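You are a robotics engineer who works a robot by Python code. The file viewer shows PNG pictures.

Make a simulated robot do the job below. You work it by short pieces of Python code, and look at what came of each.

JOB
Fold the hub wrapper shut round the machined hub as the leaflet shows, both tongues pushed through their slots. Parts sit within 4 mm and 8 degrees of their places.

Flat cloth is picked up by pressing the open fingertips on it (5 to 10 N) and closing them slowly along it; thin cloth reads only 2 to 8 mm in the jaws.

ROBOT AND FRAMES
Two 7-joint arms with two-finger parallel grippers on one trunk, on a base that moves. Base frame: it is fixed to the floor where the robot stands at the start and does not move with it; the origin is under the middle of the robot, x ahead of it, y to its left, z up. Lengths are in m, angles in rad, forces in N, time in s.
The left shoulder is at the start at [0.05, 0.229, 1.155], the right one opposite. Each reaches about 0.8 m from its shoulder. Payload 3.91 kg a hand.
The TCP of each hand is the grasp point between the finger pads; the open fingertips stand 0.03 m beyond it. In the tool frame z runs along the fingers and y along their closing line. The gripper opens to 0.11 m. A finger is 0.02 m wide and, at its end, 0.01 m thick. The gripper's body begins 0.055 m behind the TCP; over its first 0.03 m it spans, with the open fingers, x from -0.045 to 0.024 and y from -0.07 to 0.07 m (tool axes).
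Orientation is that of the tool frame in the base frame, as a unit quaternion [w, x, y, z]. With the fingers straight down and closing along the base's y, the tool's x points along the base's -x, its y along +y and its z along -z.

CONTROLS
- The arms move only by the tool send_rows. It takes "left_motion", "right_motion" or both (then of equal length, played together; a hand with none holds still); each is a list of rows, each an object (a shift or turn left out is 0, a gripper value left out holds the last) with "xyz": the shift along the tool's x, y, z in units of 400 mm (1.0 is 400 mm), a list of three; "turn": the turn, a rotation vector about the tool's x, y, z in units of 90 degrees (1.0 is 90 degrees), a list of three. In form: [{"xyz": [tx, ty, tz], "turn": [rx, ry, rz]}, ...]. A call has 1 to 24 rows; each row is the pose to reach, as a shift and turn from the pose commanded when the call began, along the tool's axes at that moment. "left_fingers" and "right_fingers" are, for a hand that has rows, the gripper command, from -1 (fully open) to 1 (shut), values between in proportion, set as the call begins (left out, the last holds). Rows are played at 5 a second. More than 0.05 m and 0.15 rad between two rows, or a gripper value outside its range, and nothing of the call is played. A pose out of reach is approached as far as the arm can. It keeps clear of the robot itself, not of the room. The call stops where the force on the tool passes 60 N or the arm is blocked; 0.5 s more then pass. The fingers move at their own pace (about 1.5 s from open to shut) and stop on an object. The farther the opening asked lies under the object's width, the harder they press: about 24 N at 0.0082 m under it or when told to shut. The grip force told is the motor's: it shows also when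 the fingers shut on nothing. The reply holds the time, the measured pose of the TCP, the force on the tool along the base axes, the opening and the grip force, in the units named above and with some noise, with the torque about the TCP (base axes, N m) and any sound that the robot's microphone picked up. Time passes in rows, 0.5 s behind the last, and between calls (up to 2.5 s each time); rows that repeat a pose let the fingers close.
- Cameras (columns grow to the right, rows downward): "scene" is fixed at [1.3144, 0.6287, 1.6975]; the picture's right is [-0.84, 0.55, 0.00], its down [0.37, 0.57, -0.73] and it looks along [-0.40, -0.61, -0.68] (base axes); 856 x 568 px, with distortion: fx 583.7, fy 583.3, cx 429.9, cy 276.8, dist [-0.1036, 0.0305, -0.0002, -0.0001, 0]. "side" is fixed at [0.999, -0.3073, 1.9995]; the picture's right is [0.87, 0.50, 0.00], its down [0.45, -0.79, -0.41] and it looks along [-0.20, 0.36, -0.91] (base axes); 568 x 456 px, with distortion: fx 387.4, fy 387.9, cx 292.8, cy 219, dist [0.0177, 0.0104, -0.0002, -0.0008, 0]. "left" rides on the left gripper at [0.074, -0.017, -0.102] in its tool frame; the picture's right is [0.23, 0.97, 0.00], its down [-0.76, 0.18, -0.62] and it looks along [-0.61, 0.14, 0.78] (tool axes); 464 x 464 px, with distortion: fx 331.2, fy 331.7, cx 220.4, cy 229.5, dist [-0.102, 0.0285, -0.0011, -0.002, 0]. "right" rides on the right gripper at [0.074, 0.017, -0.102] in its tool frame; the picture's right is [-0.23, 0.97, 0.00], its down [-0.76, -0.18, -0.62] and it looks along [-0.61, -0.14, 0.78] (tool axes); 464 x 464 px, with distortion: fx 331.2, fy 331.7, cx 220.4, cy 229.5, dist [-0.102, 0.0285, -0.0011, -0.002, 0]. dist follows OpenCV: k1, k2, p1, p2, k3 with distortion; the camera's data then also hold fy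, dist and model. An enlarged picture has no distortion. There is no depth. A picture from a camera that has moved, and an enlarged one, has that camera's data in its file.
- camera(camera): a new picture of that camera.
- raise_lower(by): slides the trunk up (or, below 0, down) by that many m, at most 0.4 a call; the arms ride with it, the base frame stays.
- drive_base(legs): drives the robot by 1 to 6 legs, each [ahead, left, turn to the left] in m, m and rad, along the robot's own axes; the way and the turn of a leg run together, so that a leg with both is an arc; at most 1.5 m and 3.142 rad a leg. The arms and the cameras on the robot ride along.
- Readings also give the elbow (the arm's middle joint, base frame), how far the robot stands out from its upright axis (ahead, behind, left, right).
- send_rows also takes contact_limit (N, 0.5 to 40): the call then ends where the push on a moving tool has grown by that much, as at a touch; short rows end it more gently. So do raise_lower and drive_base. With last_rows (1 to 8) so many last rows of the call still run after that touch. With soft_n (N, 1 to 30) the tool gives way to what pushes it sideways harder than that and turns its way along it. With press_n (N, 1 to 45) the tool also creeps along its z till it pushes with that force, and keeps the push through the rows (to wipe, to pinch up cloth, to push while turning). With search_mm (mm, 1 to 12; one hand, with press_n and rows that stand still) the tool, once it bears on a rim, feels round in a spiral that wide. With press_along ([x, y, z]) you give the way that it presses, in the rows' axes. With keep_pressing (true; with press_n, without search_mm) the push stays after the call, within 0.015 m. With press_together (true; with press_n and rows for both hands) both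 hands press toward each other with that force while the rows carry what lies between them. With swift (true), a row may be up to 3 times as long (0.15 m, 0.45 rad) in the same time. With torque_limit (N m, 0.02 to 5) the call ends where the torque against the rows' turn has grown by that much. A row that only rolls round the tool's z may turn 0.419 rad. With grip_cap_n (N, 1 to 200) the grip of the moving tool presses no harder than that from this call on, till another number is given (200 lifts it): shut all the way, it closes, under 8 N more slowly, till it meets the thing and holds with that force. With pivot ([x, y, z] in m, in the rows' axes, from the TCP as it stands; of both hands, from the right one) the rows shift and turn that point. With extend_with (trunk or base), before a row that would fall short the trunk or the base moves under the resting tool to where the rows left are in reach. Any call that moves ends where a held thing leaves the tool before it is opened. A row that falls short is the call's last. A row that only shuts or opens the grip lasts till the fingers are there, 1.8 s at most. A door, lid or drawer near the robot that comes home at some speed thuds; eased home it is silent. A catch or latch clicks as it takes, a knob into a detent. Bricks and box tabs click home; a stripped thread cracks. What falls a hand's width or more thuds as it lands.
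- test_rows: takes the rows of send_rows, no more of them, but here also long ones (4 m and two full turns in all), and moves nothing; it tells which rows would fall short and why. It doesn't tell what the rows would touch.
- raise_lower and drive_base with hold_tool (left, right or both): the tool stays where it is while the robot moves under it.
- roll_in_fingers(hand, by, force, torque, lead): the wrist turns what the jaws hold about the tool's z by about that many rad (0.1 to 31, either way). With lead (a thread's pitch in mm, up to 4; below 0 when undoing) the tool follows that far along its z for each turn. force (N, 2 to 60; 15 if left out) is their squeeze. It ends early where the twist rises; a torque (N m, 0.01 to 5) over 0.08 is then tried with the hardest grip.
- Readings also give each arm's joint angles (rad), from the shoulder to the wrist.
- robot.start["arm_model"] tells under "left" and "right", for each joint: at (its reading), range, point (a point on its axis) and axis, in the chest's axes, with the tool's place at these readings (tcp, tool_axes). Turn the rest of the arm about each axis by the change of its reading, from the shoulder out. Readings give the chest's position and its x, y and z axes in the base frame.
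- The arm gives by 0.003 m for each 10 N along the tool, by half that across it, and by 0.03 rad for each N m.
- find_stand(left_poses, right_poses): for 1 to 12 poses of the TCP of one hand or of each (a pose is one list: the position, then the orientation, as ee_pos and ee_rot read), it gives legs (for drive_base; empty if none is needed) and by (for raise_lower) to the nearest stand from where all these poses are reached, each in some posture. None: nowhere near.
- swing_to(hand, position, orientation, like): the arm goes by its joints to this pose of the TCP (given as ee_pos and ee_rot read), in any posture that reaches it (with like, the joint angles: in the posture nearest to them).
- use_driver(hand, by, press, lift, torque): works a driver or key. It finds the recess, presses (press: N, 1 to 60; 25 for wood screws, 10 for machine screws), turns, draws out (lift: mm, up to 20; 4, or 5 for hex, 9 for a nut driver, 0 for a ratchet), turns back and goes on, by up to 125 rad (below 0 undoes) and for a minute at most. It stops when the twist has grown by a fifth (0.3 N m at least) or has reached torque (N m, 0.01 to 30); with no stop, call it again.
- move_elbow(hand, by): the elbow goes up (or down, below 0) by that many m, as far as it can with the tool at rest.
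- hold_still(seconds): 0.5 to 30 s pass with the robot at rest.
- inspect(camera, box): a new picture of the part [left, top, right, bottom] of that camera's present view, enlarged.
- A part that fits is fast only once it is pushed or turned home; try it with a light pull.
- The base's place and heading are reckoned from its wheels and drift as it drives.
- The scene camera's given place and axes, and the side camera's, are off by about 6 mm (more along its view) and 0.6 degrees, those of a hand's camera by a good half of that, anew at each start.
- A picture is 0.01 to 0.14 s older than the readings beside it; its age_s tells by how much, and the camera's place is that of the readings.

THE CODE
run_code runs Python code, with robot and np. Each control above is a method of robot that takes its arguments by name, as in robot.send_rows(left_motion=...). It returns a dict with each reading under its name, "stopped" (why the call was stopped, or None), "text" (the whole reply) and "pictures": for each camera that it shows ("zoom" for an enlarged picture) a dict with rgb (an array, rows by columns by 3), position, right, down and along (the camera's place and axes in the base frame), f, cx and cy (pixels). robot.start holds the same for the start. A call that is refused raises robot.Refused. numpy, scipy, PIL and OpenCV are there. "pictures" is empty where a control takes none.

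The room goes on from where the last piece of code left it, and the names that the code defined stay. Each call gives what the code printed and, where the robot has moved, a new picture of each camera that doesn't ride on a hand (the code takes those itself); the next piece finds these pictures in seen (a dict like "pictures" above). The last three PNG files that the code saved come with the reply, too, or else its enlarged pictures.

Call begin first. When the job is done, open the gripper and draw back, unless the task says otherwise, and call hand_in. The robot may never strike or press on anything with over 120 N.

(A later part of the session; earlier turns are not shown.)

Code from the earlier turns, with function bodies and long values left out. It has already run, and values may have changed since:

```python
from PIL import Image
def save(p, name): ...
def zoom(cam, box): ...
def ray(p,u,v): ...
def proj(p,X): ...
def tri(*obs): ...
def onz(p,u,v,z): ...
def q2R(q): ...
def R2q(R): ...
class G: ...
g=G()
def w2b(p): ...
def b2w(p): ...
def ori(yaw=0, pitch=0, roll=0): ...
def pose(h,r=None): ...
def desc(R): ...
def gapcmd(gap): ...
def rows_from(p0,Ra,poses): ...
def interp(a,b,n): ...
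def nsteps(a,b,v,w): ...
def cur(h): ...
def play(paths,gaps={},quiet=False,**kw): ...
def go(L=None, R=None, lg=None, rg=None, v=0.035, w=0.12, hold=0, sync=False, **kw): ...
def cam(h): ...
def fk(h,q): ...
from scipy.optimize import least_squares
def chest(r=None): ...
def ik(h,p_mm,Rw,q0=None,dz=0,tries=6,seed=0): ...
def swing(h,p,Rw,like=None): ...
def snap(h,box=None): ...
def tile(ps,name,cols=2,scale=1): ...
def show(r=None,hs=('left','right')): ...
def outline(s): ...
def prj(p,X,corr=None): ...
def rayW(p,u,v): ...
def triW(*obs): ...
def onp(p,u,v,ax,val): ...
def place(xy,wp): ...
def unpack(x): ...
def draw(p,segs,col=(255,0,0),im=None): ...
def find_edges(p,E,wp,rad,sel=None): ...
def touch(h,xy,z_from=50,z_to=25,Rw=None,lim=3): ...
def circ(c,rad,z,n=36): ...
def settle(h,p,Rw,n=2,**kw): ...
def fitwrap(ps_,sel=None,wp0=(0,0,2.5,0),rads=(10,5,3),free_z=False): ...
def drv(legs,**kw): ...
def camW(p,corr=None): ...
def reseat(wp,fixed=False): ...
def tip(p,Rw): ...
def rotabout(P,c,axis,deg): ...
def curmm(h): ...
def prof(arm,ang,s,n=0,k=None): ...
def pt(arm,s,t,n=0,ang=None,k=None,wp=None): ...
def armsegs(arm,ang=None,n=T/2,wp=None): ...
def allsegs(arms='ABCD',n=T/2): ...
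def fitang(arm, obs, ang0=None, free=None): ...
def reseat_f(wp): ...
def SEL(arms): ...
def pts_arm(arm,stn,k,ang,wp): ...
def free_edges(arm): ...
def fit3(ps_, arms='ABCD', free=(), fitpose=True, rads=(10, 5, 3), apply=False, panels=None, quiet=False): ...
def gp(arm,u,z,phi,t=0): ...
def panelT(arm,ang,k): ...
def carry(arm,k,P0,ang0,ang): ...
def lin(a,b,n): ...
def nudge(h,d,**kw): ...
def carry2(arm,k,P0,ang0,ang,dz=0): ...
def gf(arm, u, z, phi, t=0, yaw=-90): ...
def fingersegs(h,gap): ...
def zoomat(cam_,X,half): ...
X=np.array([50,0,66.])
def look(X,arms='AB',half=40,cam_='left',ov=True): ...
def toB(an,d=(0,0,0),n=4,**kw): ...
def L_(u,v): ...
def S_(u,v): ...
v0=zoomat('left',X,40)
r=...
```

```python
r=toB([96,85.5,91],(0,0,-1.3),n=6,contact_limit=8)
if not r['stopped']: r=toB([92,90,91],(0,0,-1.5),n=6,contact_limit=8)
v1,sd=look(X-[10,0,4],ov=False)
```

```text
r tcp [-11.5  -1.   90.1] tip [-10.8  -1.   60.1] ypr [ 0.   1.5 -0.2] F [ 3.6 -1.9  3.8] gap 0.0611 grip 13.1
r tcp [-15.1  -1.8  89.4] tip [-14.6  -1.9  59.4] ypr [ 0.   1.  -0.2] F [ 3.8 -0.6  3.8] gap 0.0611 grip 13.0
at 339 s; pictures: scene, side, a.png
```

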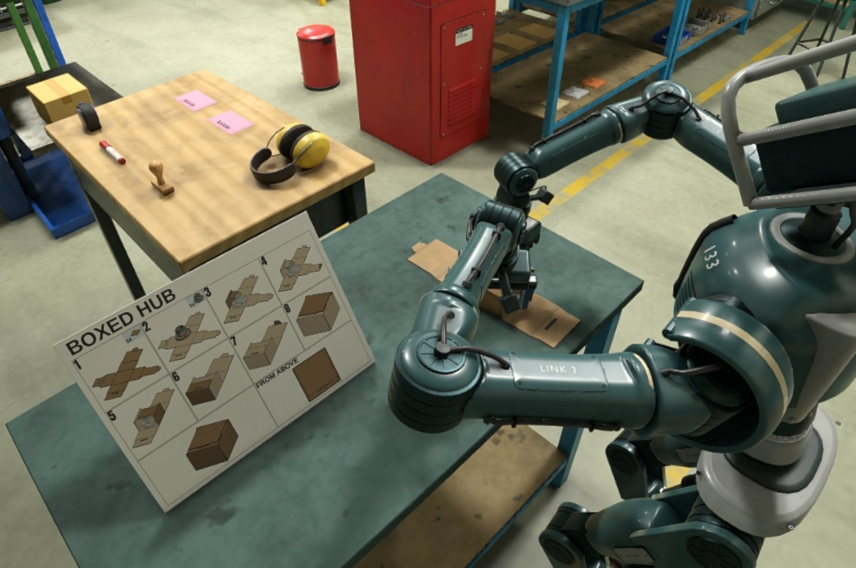

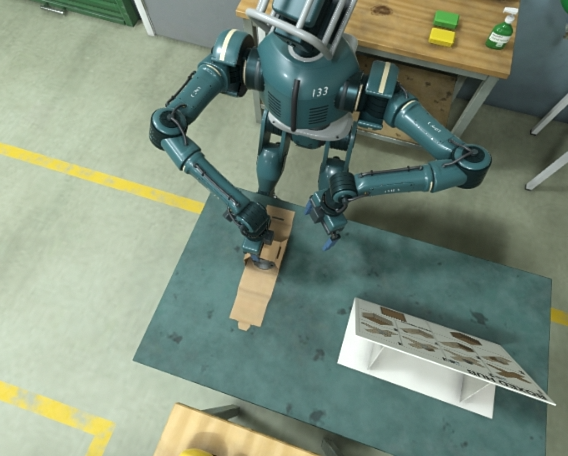

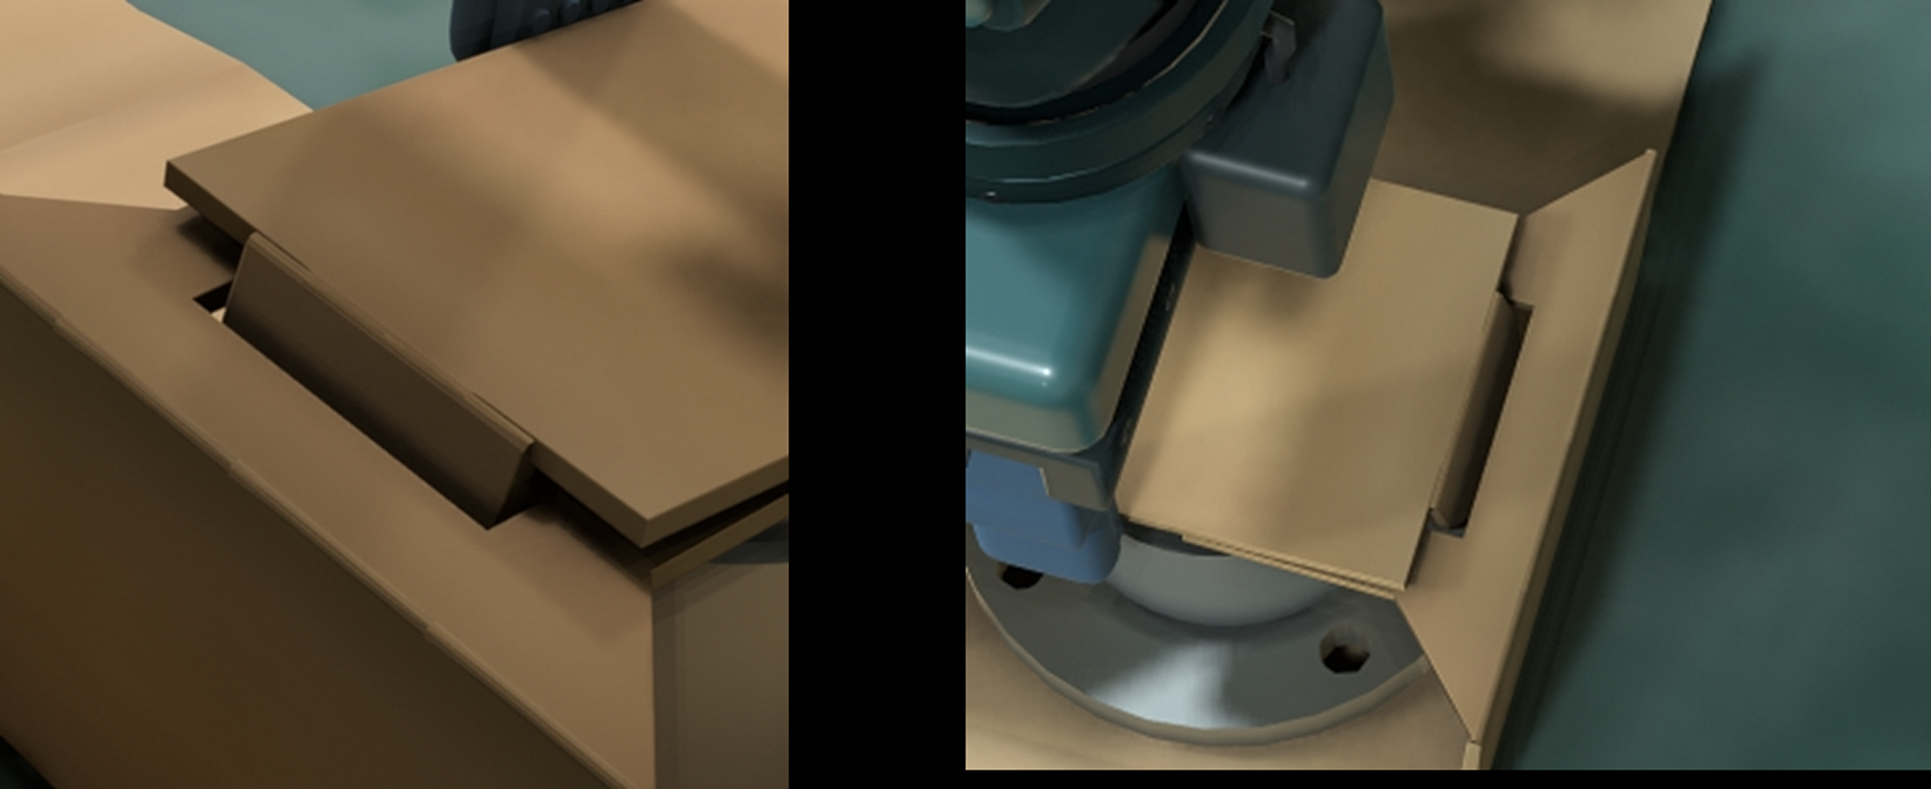

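```python
r=toB([94,86,91],(0,0,-1),n=3)
r=go(R=(None,None),rg=0.085,hold=6)
v1=zoomat('left',X-[10,0,4],45)
p,Rw=curmm('right')
r=go(R=[(p+[0,0,40],Rw),tip([-110,40,130],ori(-40,15))],rg=0.11,hold=3)
g.ang['A']=[88,90]; g.ang['B']=[92,86,85]
sd=snap('side',[210,205,320,305]); v2=snap('left',[60,0,380,280]); v3=snap('right',[60,0,380,280])
w,_=fit3([sd],'CD'); g.wp=np.array(w)
w,an=fit3([sd,v2,v3],free=[('A',0),('A',1),('B',0),('B',1)],panels={'B':[0,1]},rads=(10,5,3),apply=True)
rot=lambda im: np.ascontiguousarray(np.asarray(im)[::-1,::-1])
tile([rot(v1['rgb']),draw(sd,allsegs(n=-1.25)),rot(v2['rgb']),rot(v3['rgb'])],'a.png',2,1.5)
```

```text
r tcp [-15.3  -1.5  89.7] tip [-14.3  -1.8  59.7] ypr [ 0.   2.  -0.5] F [-0.7 -1.5  3.1] gap 0.0611 grip 13.6
r tcp [-15.4  -1.5  89.8] tip [-14.3  -1.6  59.8] ypr [ 0.1  2.2 -0.2] F [-0.  -0.1 -0.2] gap 0.0853 grip 0.0
r tcp [-115.3   43.9  159.3] tip [-109.3   38.8  130.4] ypr [-39.8  15.3  -0.1] F [-0.3  0.2 -0. ] gap 0.1101 grip 0.0
fit wp [ 1.4 -0.6  3.5] {} n 88 res 0.23
fit wp [ 0.9 -1.2  0.7] {'B': [90.3, 84.4, 85.0], 'A': [87.6, 80.1]} n 441 res 0.64
at 345 s; pictures: scene, side, a.png
```

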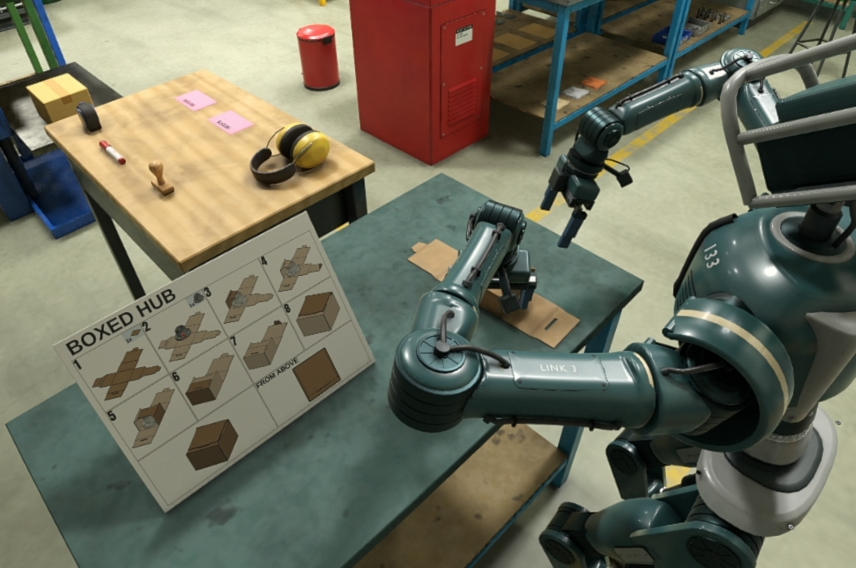

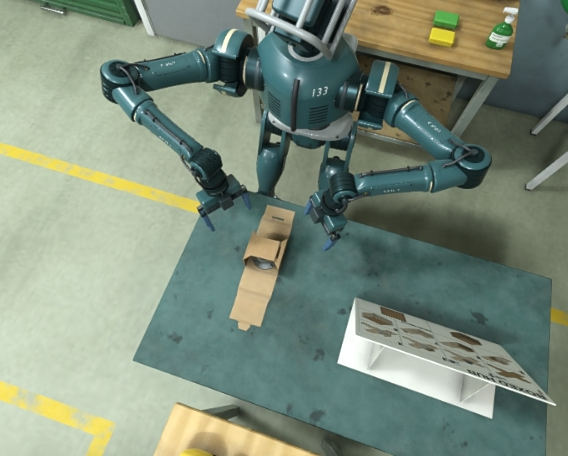

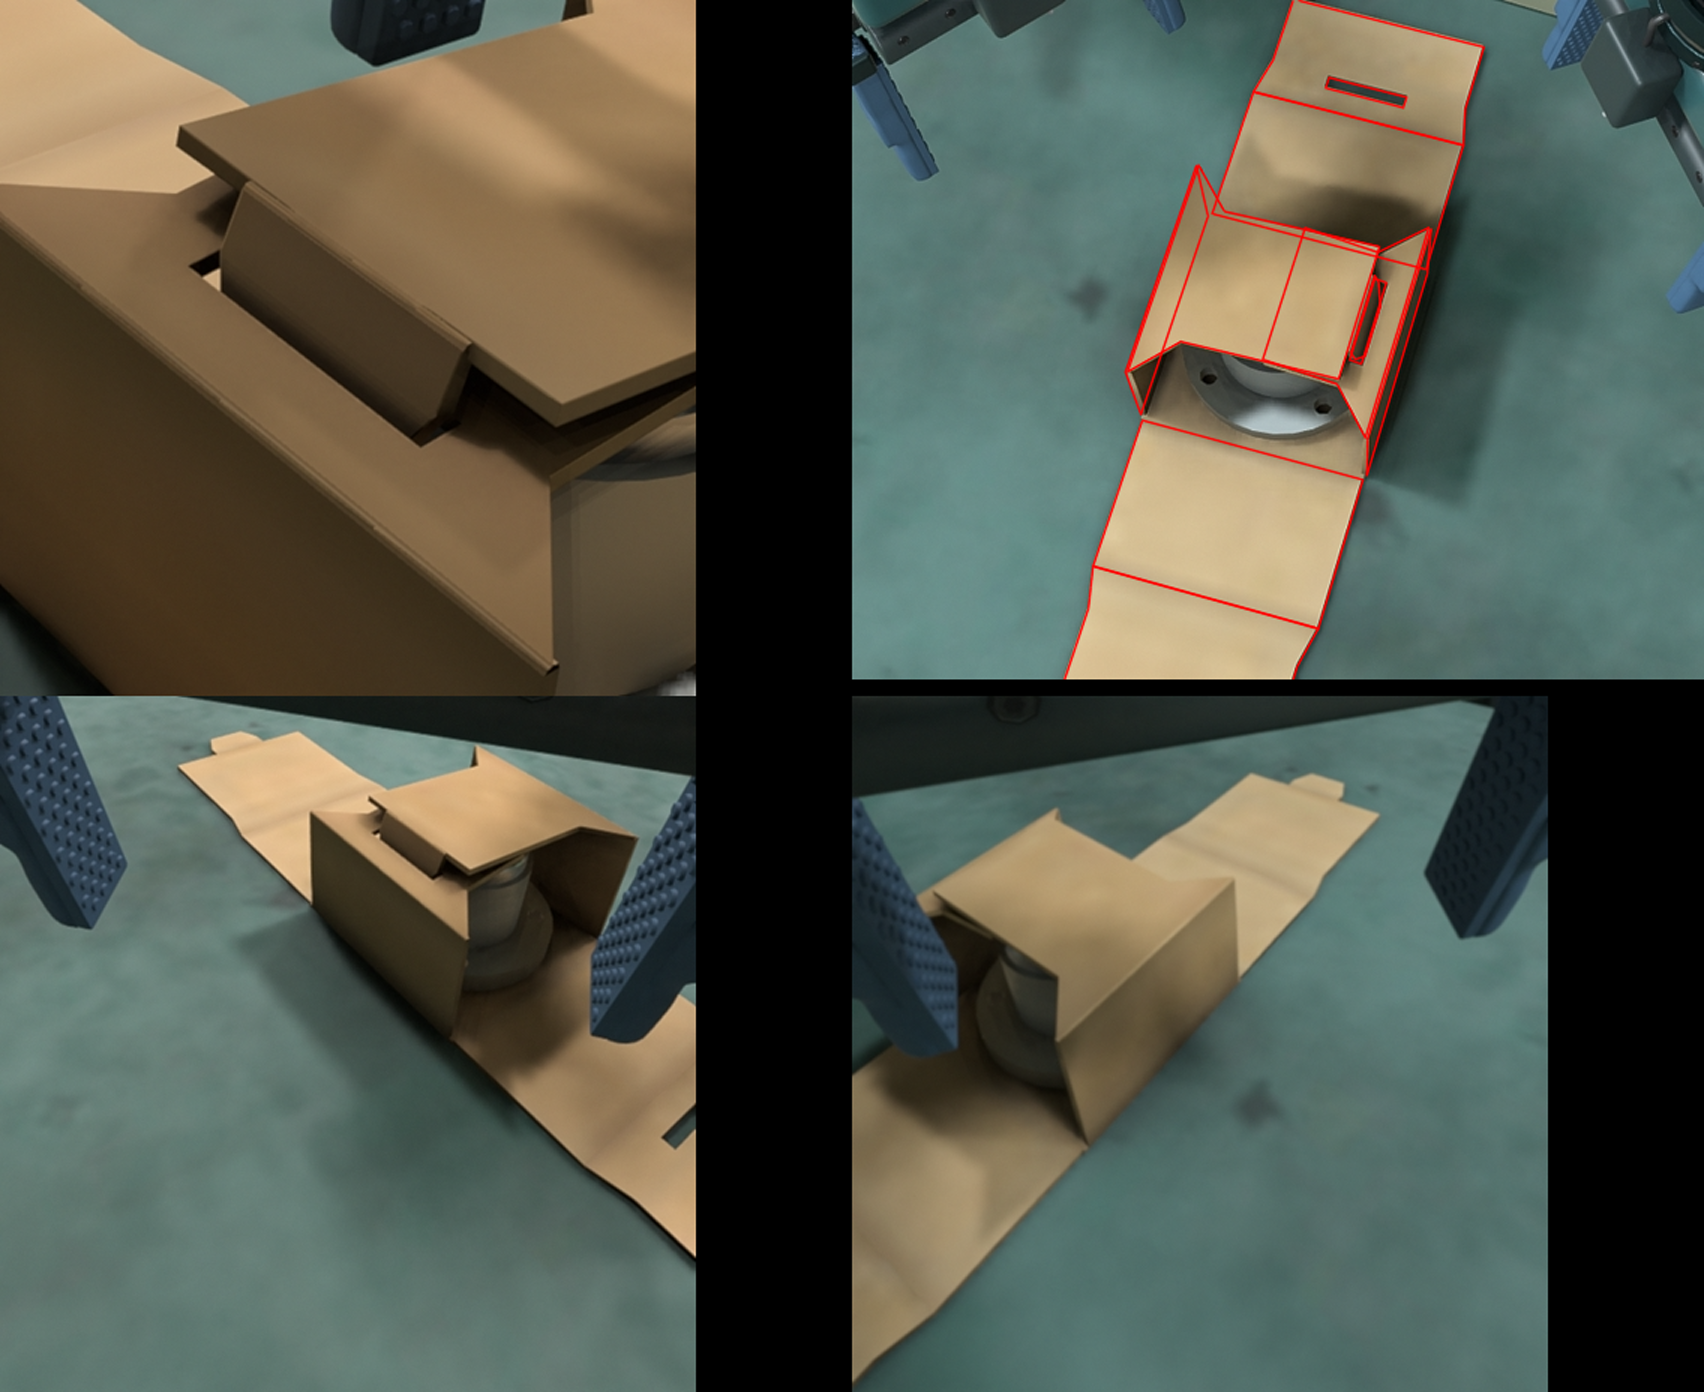

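```python
reseat_f([1.4,-0.6,0,3.5]); reseat([1.4,-0.6,0,3.5]); g.wp=np.zeros(3)
go(L=tip([160,85,120],ori(-140,20)),quiet=True)
r=go(R=[gp('B',0,130,85),gp('B',-25,85,88)],rg=0.0,hold=4)
X=np.array([40,0,64.])
imgs=[]
r=go(R=gp('B',-25,70,88),v=0.001,contact_limit=2.5)
for i in range(4):
    r=nudge('right',[0,0,-1.6],v=0.0008,hold=3)
    imgs.append(rot(zoomat('left',X,40)['rgb']))
    if r['right_mean force'][2]>7: break
tile(imgs,'a.png',2,1.5)
```

```text
r tcp [ 24.1  -0.4 115.7] tip [25.1 -0.3 85.7] ypr [0.3 2.  0.1] F [ 0.3  0.  -0.1] gap 0.0209 grip 0.1
r tcp [ 23.4   1.2 100.2] tip [24.4  1.3 70.2] ypr [0.3 2.  0.1] F [ 0.5 -0.6  0.8] gap 0.0 grip 14.6
r tcp [23.6  0.6 98.4] tip [24.8  0.6 68.4] ypr [0.4 2.2 0.1] F [ 0.8 -0.2  1. ] gap 0.0 grip 14.2
  >> heard: click
r tcp [22.9  0.7 98.8] tip [24.1  0.8 68.8] ypr [0.3 2.2 0.1] F [0.7 0.  1.1] gap 0.0 grip 14.4
r tcp [24.4 -1.  95.9] tip [25.5 -1.  65.9] ypr [0.4 2.2 0.1] F [ 0.7 -0.1  1.8] gap 0.0 grip 14.4
r tcp [24.6  0.1 96.4] tip [25.8  0.2 66.4] ypr [0.4 2.2 0.1] F [ 1.7 -0.4  2.9] gap 0.0 grip 14.0
at 357 s; pictures: scene, side, a.png
```

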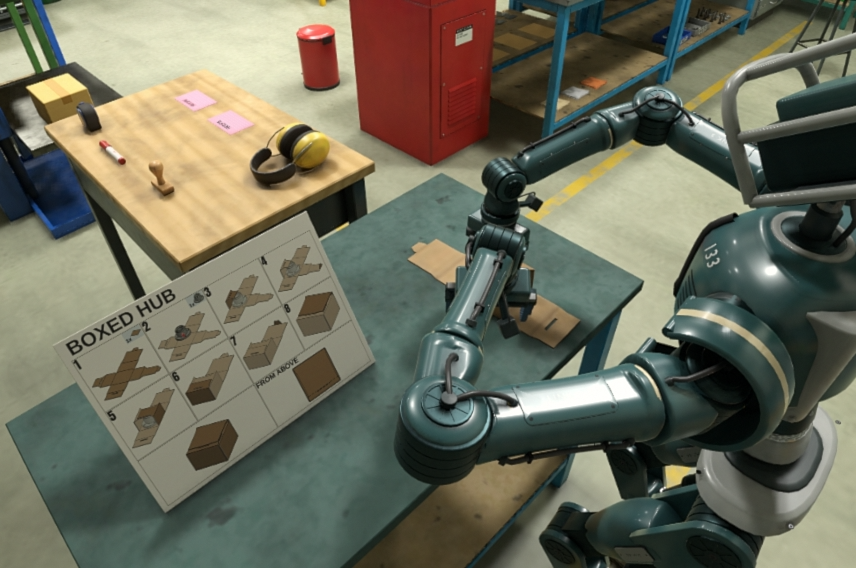

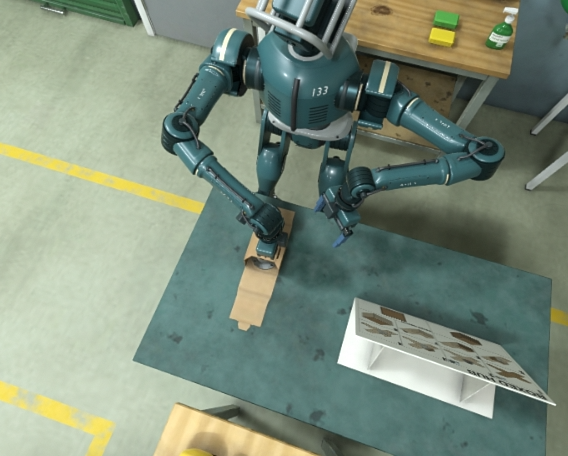

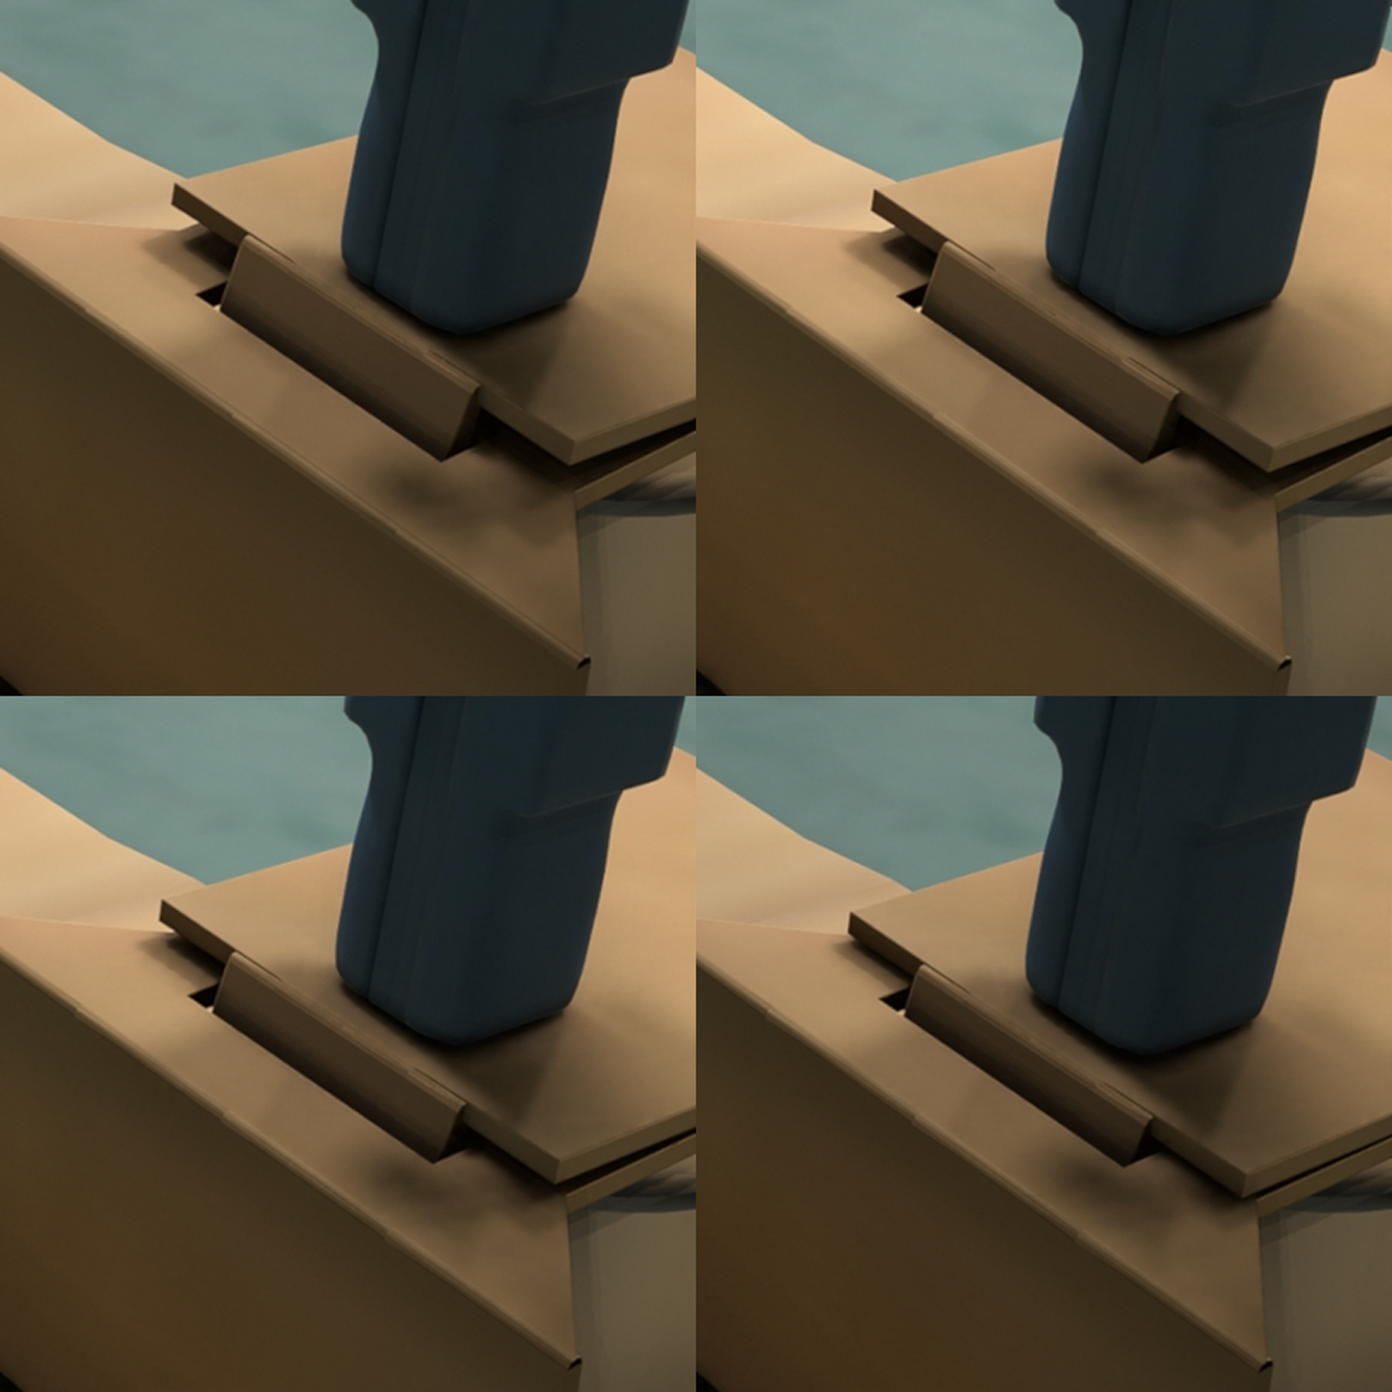

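```python
imgs=[]
for i in range(5):
    r=nudge('right',[0,0,-1.2],v=0.0006,hold=3)
    if r['right_mean force'][2]>7: break
imgs.append(rot(zoomat('left',X,40)['rgb']))
for i in range(3):
    r=nudge('right',[0,0,4],v=0.0008,hold=3)
    imgs.append(rot(zoomat('left',X,40)['rgb']))
tile(imgs,'a.png',2,1.5)
```

```text
r tcp [25.1 -0.6 94.8] tip [26.2 -0.5 64.8] ypr [0.3 2.2 0.1] F [ 1.4 -0.1  3.9] gap 0.0 grip 14.6
r tcp [25.3 -0.6 94.6] tip [26.4 -0.6 64.6] ypr [0.4 2.2 0.1] F [1.6 0.7 4.4] gap 0.0 grip 14.2
r tcp [25.3 -0.5 94.3] tip [26.5 -0.6 64.3] ypr [ 0.4  2.3 -0. ] F [ 2.8 -0.9  6. ] gap 0.0 grip 14.4
r tcp [25.3 -0.5 94.3] tip [26.5 -0.6 64.3] ypr [ 0.4  2.3 -0. ] F [2.6 0.  7.9] gap 0.0 grip 14.0
r tcp [24.2  1.  93.7] tip [25.4  1.1 63.7] ypr [0.3 2.2 0.1] F [ 1.9 -0.7  3.5] gap 0.0 grip 14.4
r tcp [23.6  0.1 97.4] tip [24.7  0.1 67.4] ypr [ 0.3  2.2 -0. ] F [ 0.  -0.2 -0.4] gap 0.0 grip 14.4
r tcp [ 22.6   0.4 101.1] tip [23.8  0.4 71.1] ypr [ 0.3  2.2 -0. ] F [-0.2 -0.2  0. ] gap 0.0 grip 14.2
at 367 s; pictures: scene, side, a.png
```

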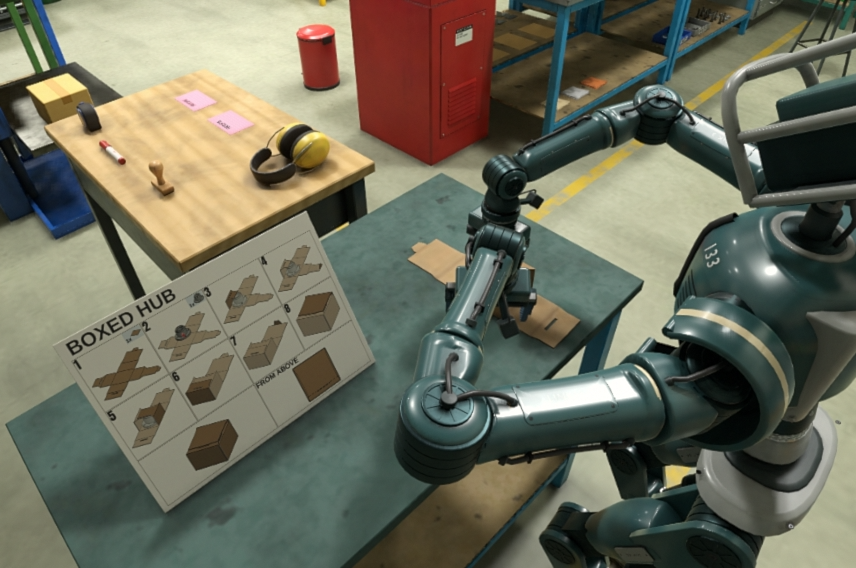

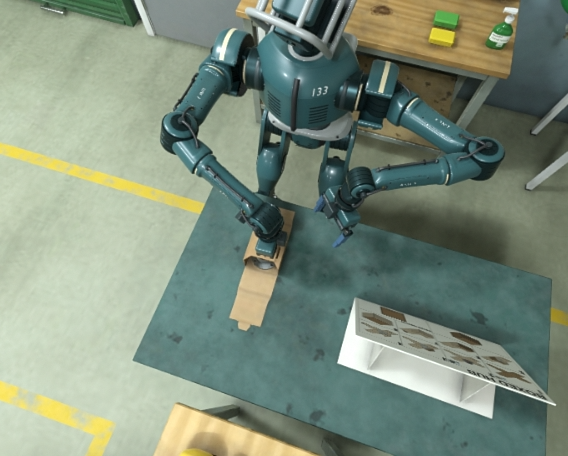

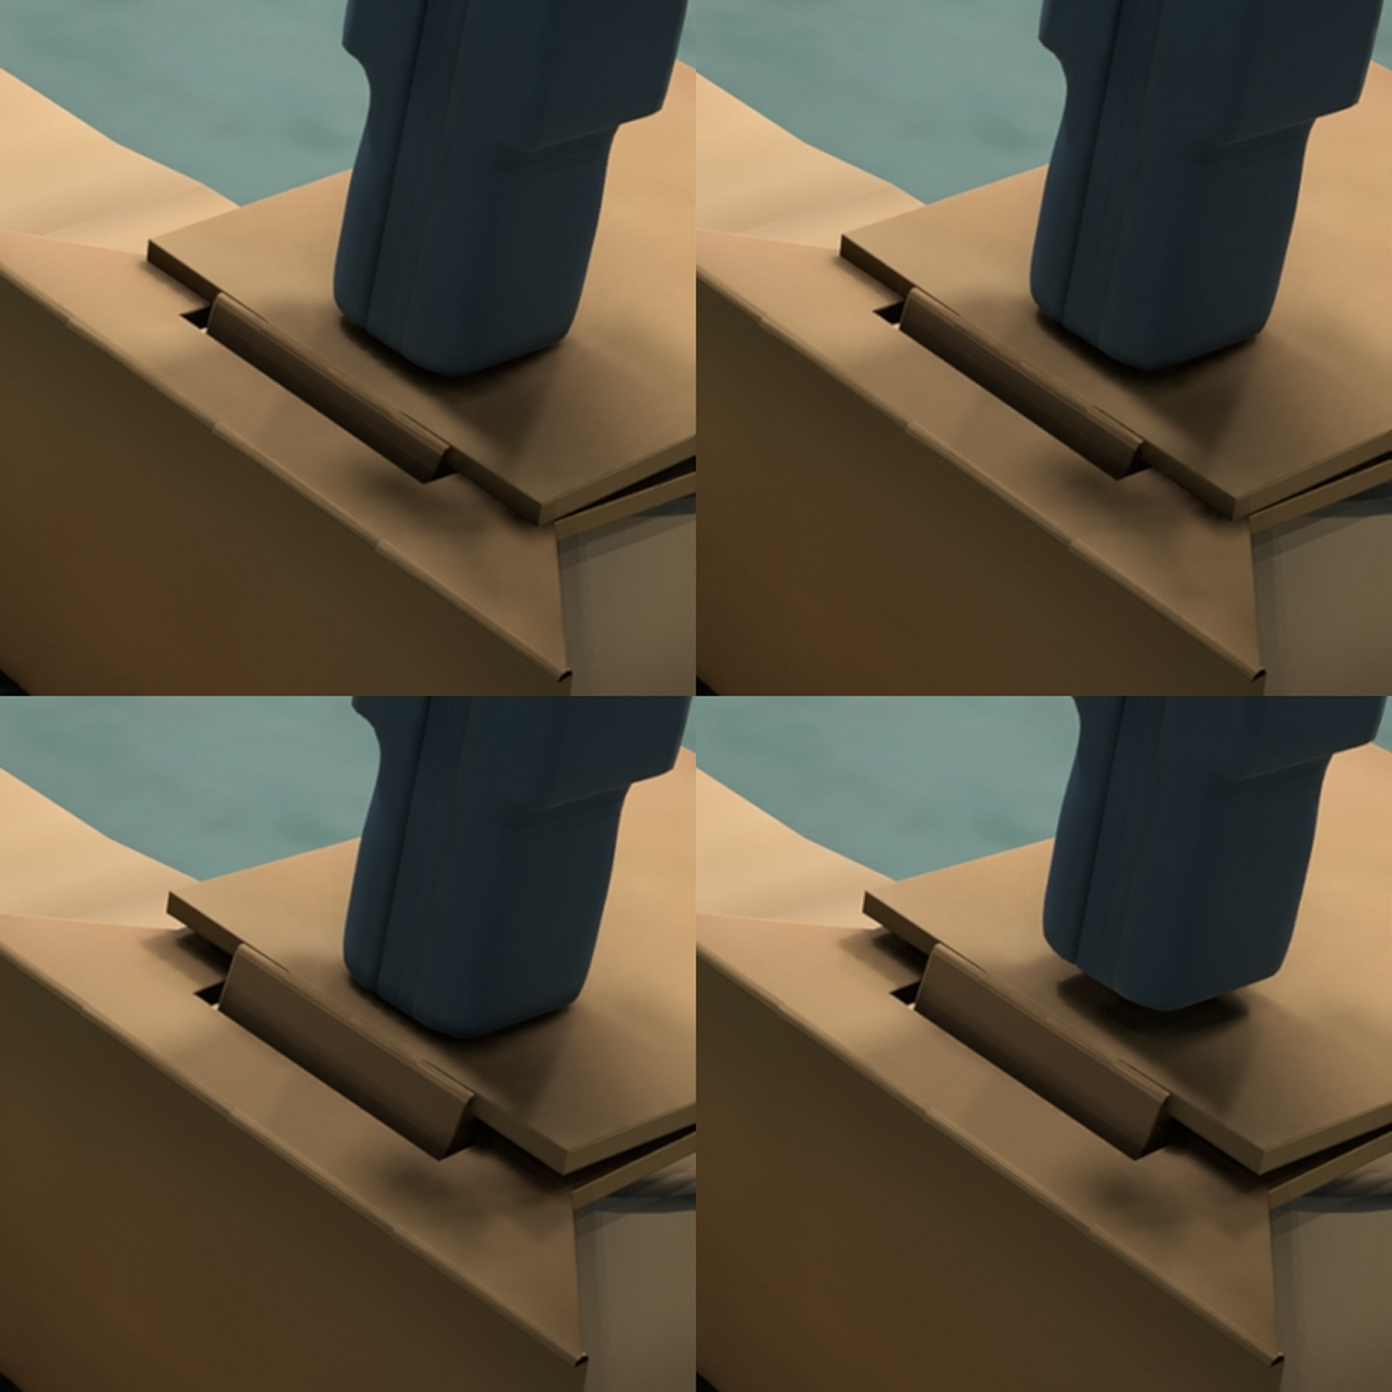

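```python
r=go(R=[gp('B',-20,100,88),tip([-150,40,140],ori(-40,15))],rg=0.11,hold=3)
i0=zoomat('left',X,40)
g.last=robot.hold_still(seconds=20); show()
i1=zoomat('left',X,40)
r=go(L=[tip([100,110,120],ori(-100,20)),tip([35,115,75],ori(-90,35))],hold=4)
v2=zoomat('left',[25,20,50],85)
tile([rot(i0['rgb']),rot(i1['rgb'])],'a.png',2,1.5); tile([rot(v2['rgb'])],'b.png',1,2)
```

```text
r tcp [-156.3   46.6  169.6] tip [-150.1   41.5  140.7] ypr [-39.9  15.6   0.2] F [-0.4  0.2  0.6] gap 0.1098 grip 0.1
l tcp [166.7  94.  151.4] tip [159.   87.3 123.2] ypr [-140.2   19.8    0.3] F [-0.  -0.1  0. ] gap 0.1098 grip 0.0
r tcp [-156.3   46.4  169.4] tip [-150.1   41.4  140.5] ypr [-39.9  15.4   0.3] F [ 0. -0.  0.] gap 0.1098 grip 0.1
l tcp [ 34.4 133.1 102.3] tip [ 34.5 115.8  77.8] ypr [-89.9  35.1   0.1] F [-0.1  0.1 -0.2] gap 0.1098 grip 0.0
at 392 s; pictures: scene, side, a.png, b.png
```

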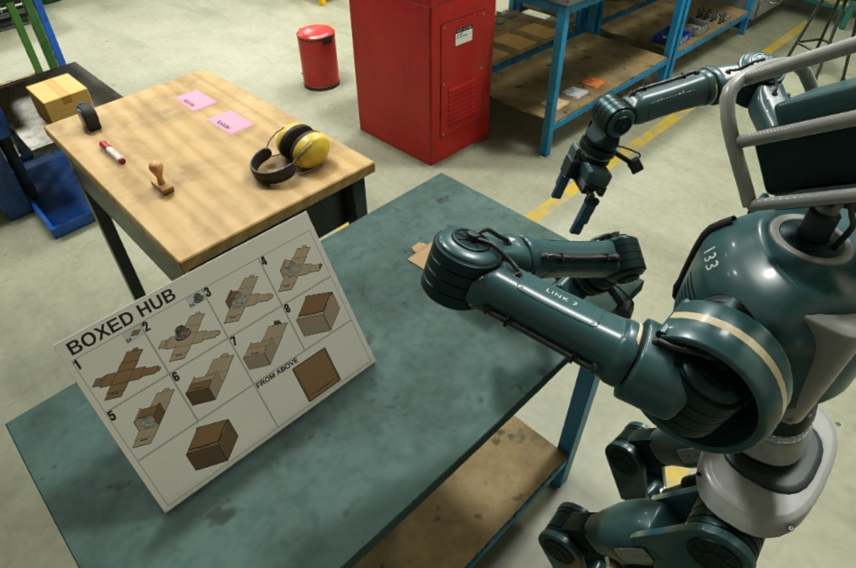

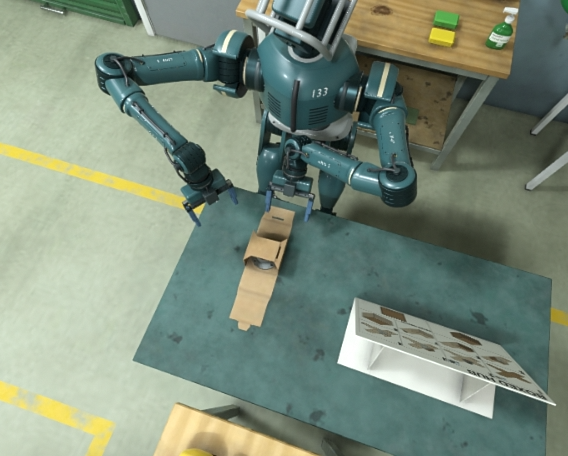

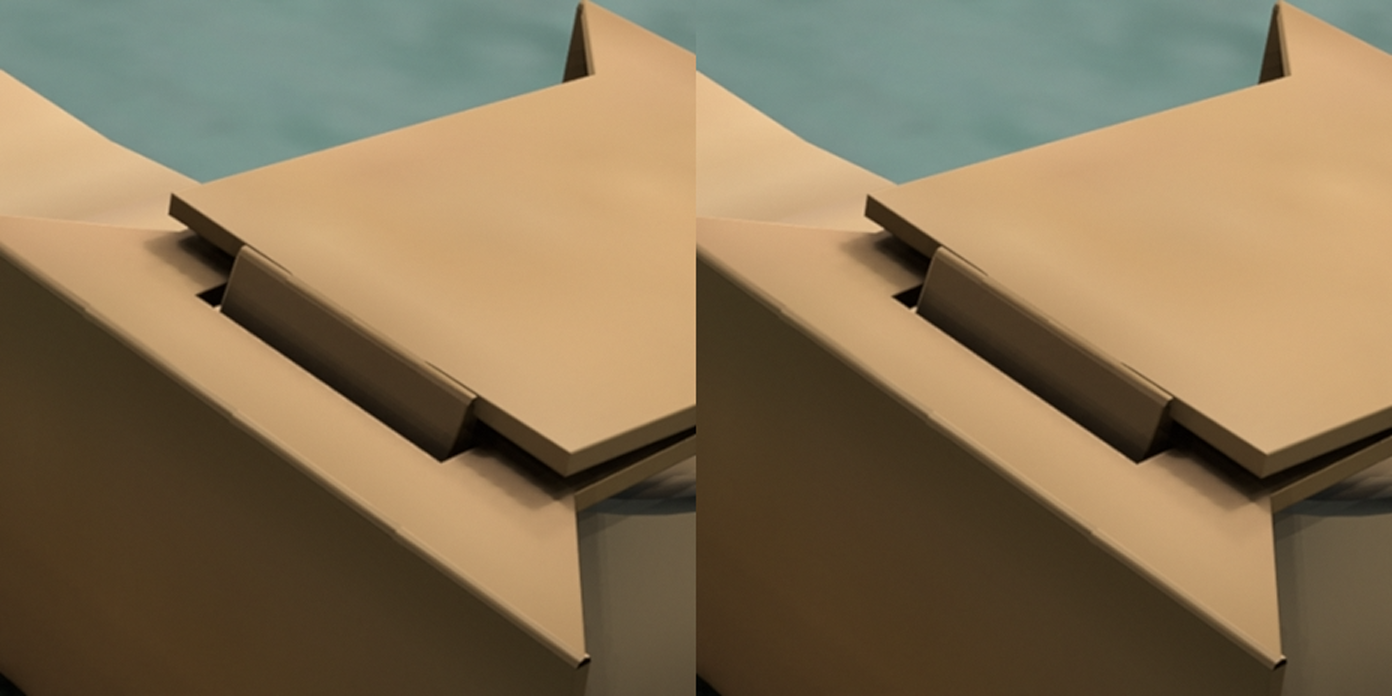

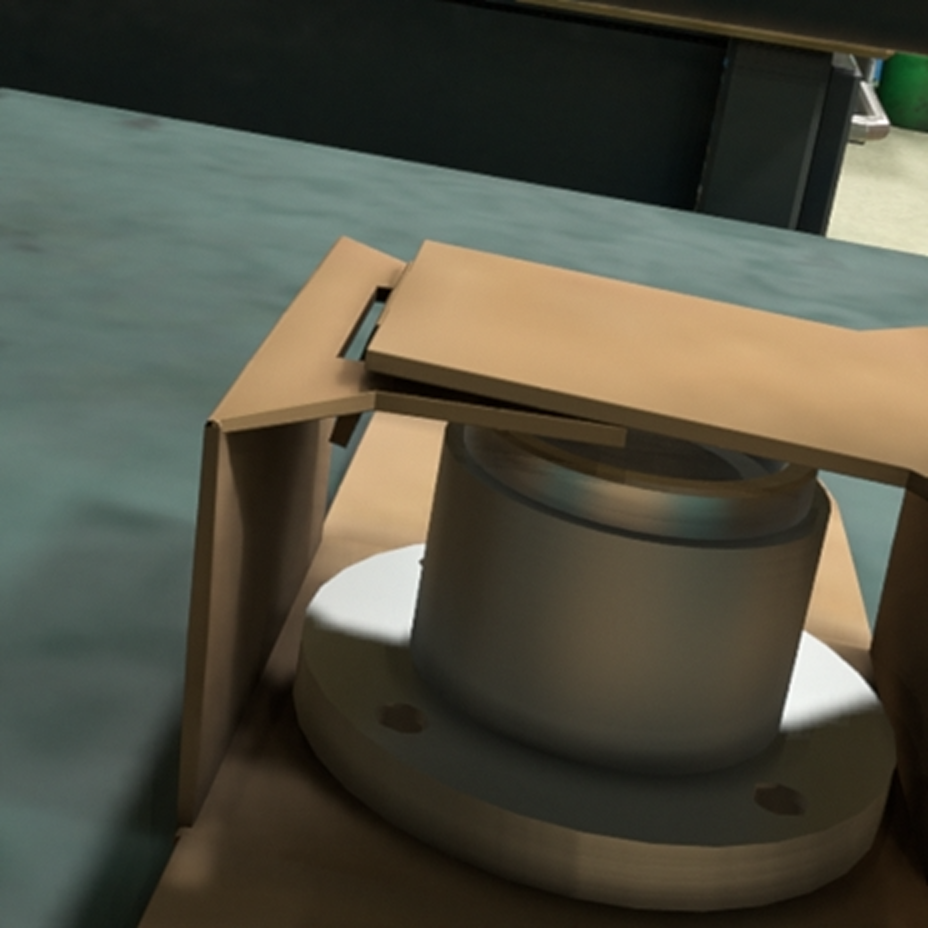

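```python
def fitpts(obs,free,camfree=True):
    # obs: (pic,u,v,arm,k,s,t,n); each picture gets its own small shift
    pl=[]; [pl.append(o[0]) for o in obs if not any(o[0] is q for q in pl)]
    def f(x):
        ang={k:list(v) for k,v in g.ang.items()}
        for (a,i),v in zip(free,x): ang[a][i]=v
        sh=x[len(free):].reshape(-1,3); out=[]
        for p,u,v,arm,k,s_,t,n in obs:
            j=[i for i,q in enumerate(pl) if q is p][0]
            out.append(prj(p,pt(arm,s_,t,n,ang[arm],k)+sh[j])[0]-[u,v])
        return np.r_[np.concatenate(out),x[len(free):]*(.4 if camfree else 100),(x[:len(free)]-x0[:len(free)])*.01]
    x0=np.r_[[g.ang[a][i] for a,i in free],np.zeros(3*len(pl))]
    so=least_squares(f,x0)
    for (a,i),v in zip(free,so.x): g.ang[a][i]=float(v)
    print({a:np.round(g.ang[a],1).tolist() for a in sorted(set(a for a,i in free))},'shift',np.round(so.x[len(free):],1),'res',np.round(so.fun[:2*len(obs)],1))
def RR(p,u,v,sc): return (p,463.5-u/sc,463.5-v/sc)
obs=[(*RR(v2,185,828,2),'A',0,51.7,49.6,0),(*RR(v2,212,425,2),'A',0,110.1,49.6,0),(*RR(v2,344,237,2),'A',1,110.1,-49.6,-1.25),(*RR(v2,626,428,2),'A',1,161.8,31.1,-1.25),(*RR(v2,375,392,2),'A',1,128.3,31.1,-1.25),
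(*RR(v2,367,350,2),'B',1,203,-31.1,-1.25),(*RR(v2,426,240,2),'B',1,203,31.1,-1.25),(*RR(v2,344,445,2),'B',2,223.9,-11.8,1.25),(*RR(v2,908,469,2),'B',1,131.7,-31.1,-1.25),
(*RR(i1,867-696,194,1.5),'B',1,203,31.1,-1.25),(*RR(i1,1265-696,452,1.5),'B',1,203,-31.1,-1.25),(*RR(i1,892-696,296,1.5),'A',1,120.9,-19.2,-1.25),(*RR(i1,1138-696,462,1.5),'A',1,120.9,19.2,-1.25),(*RR(i1,1281-696,662,1.5),'A',0,110.1,49.6,0),(*RR(i1,1291-696,74,1.5),'B',1,131.7,31.1,-1.25)]
fitpts(obs,[('A',0),('A',1),('B',0),('B',1),('B',2)])
print(pt('B',203.3,0),pt('B',223.9,0),pt('A',123.5,0),pt('A',161.8,0))
sd=snap('side',[225,220,305,295]); fit3([sd],free=[('A',0),('B',0)],panels={'B':[0,1]})
tile([rot(draw(v2,allsegs('AB',n=-1.25))),draw(sd,allsegs(n=-1.25))],'a.png',2,1.7)
```

```text
{'A': [86.6, 91.1], 'B': [91.3, 87.0, 79.7]} shift [-0.2  0.6  0.   1.   2.   1.5] res [-0.1 -0.2  0.1  0.5  0.5  0.2 -0.2 -0.6 -0.5  0.5 -0.4  0.3  0.7 -1.3  0.  -0.1  0.1  0.5  0.6  0.5 -2.1 -0.  -0.3  0.1  1.1  1.3 -0.1 -0.3  1.3
 -2. ]
[39.3642  0.     65.8649] [43.6673  0.     45.7194] [41.7997  0.     60.0941] [ 3.5318  0.     61.6615]
fit wp [-0.  -0.4  1. ] {'B': [91.2, 87.0, 79.7], 'A': [87.0, 91.1]} n 111 res 0.34
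at 392 s; pictures: a.png
```

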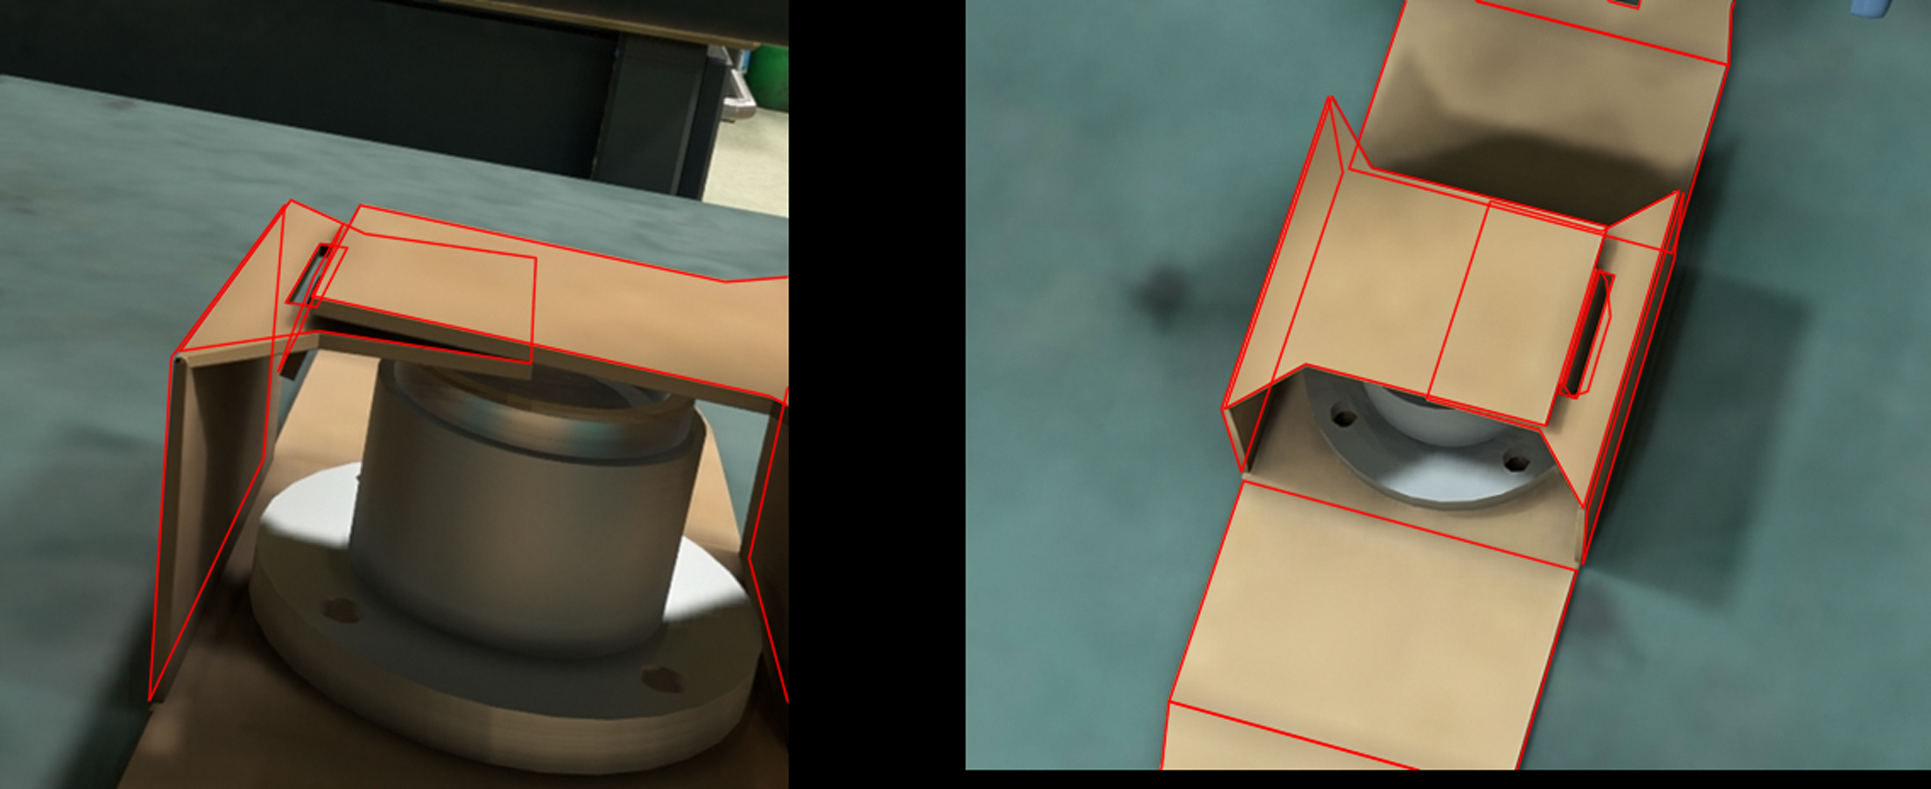

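```python
go(L=[tip([100,130,130],ori(-100,10)),gp('A',120,110,70)],quiet=True,lg=0.0,grip_cap_n=10)
r=go(L=gp('A',75,48,65),R=[gp('B',120,110,70),gp('B',72,51,65)],rg=0.0,hold=5)
r=go(L=gp('A',67,48,65),R=gp('B',63,51,65),v=0.002,hold=4)
X=np.array([0,0,55.])
imgs=[snap('side',[245,228,295,278])]
for dA,dB in ((65,61.5),(63,60.7),(61,60.2)):
    r=go(L=gp('A',dA,48,65),R=gp('B',dB,51,65),v=0.0007,hold=4)
    sd=snap('side',[225,220,305,295]); fit3([sd],free=[('A',0),('B',0)],panels={'B':[0,1]})
    imgs.append(snap('side',[245,228,295,278]))
tile(imgs,'a.png',2,1.5)
```

```text
l tcp [89.2  0.6 76.3] tip [76.6  0.6 49.1] ypr [-179.8   24.9   -0.2] F [-0.3  0.2  0.1] gap 0.0002 grip 12.1
r tcp [-84.6   1.   79.3] tip [-71.9   1.   52.1] ypr [ 0.3 25.1 -0. ] F [0.2 0.  0.2] gap 0.0142 grip 0.1
l tcp [81.3 -0.3 77. ] tip [68.7 -0.2 49.8] ypr [-179.8   24.9   -0.2] F [-0.2  0.1 -0. ] gap 0.0002 grip 12.2
r tcp [-76.1  -0.1  78.9] tip [-63.4  -0.1  51.7] ypr [ 0.3 25.1 -0. ] F [ 0.2 -0.3 -0.2] gap 0.0003 grip 0.1
l tcp [76.2  0.9 75.6] tip [63.6  0.9 48.4] ypr [-179.9   24.9   -0.1] F [-0.   0.2  0.1] gap 0.0002 grip 11.9
r tcp [-74.5  -0.6  79.2] tip [-61.8  -0.6  52. ] ypr [ 0.3 25.1 -0. ] F [-0.   0.  -0.1] gap 0.0003 grip 0.0
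fit wp [ 0.  -0.5  1. ] {'B': [91.3, 87.0, 79.7], 'A': [86.8, 91.1]} n 98 res 0.35
l tcp [75.9 -0.9 75.6] tip [63.3 -0.8 48.4] ypr [-179.8   24.9   -0.2] F [ 0.5  0.2 -0.2] gap 0.0002 grip 12.4
r tcp [-74.1   0.1  79.4] tip [-61.4   0.1  52.2] ypr [ 0.3 25.  -0.1] F [-0.8  0.2  0.2] gap 0.0003 grip 0.0
fit wp [ 0.  -0.5  1. ] {'B': [91.8, 87.0, 79.7], 'A': [87.6, 91.1]} n 98 res 0.35
l tcp [75.6  0.3 76.1] tip [63.   0.4 48.9] ypr [-179.7   24.8   -0.4] F [ 3.  -0.2  0.1] gap 0.0002 grip 12.3
r tcp [-73.9  -0.2  78.2] tip [-61.2  -0.2  51. ] ypr [ 0.3 25.  -0.1] F [-1.6 -0.3  0.1] gap 0.0003 grip 0.0
fit wp [ 0.  -0.5  0.7] {'B': [92.2, 87.0, 79.7], 'A': [88.5, 91.1]} n 99 res 0.36
at 406 s; pictures: scene, side, a.png
```

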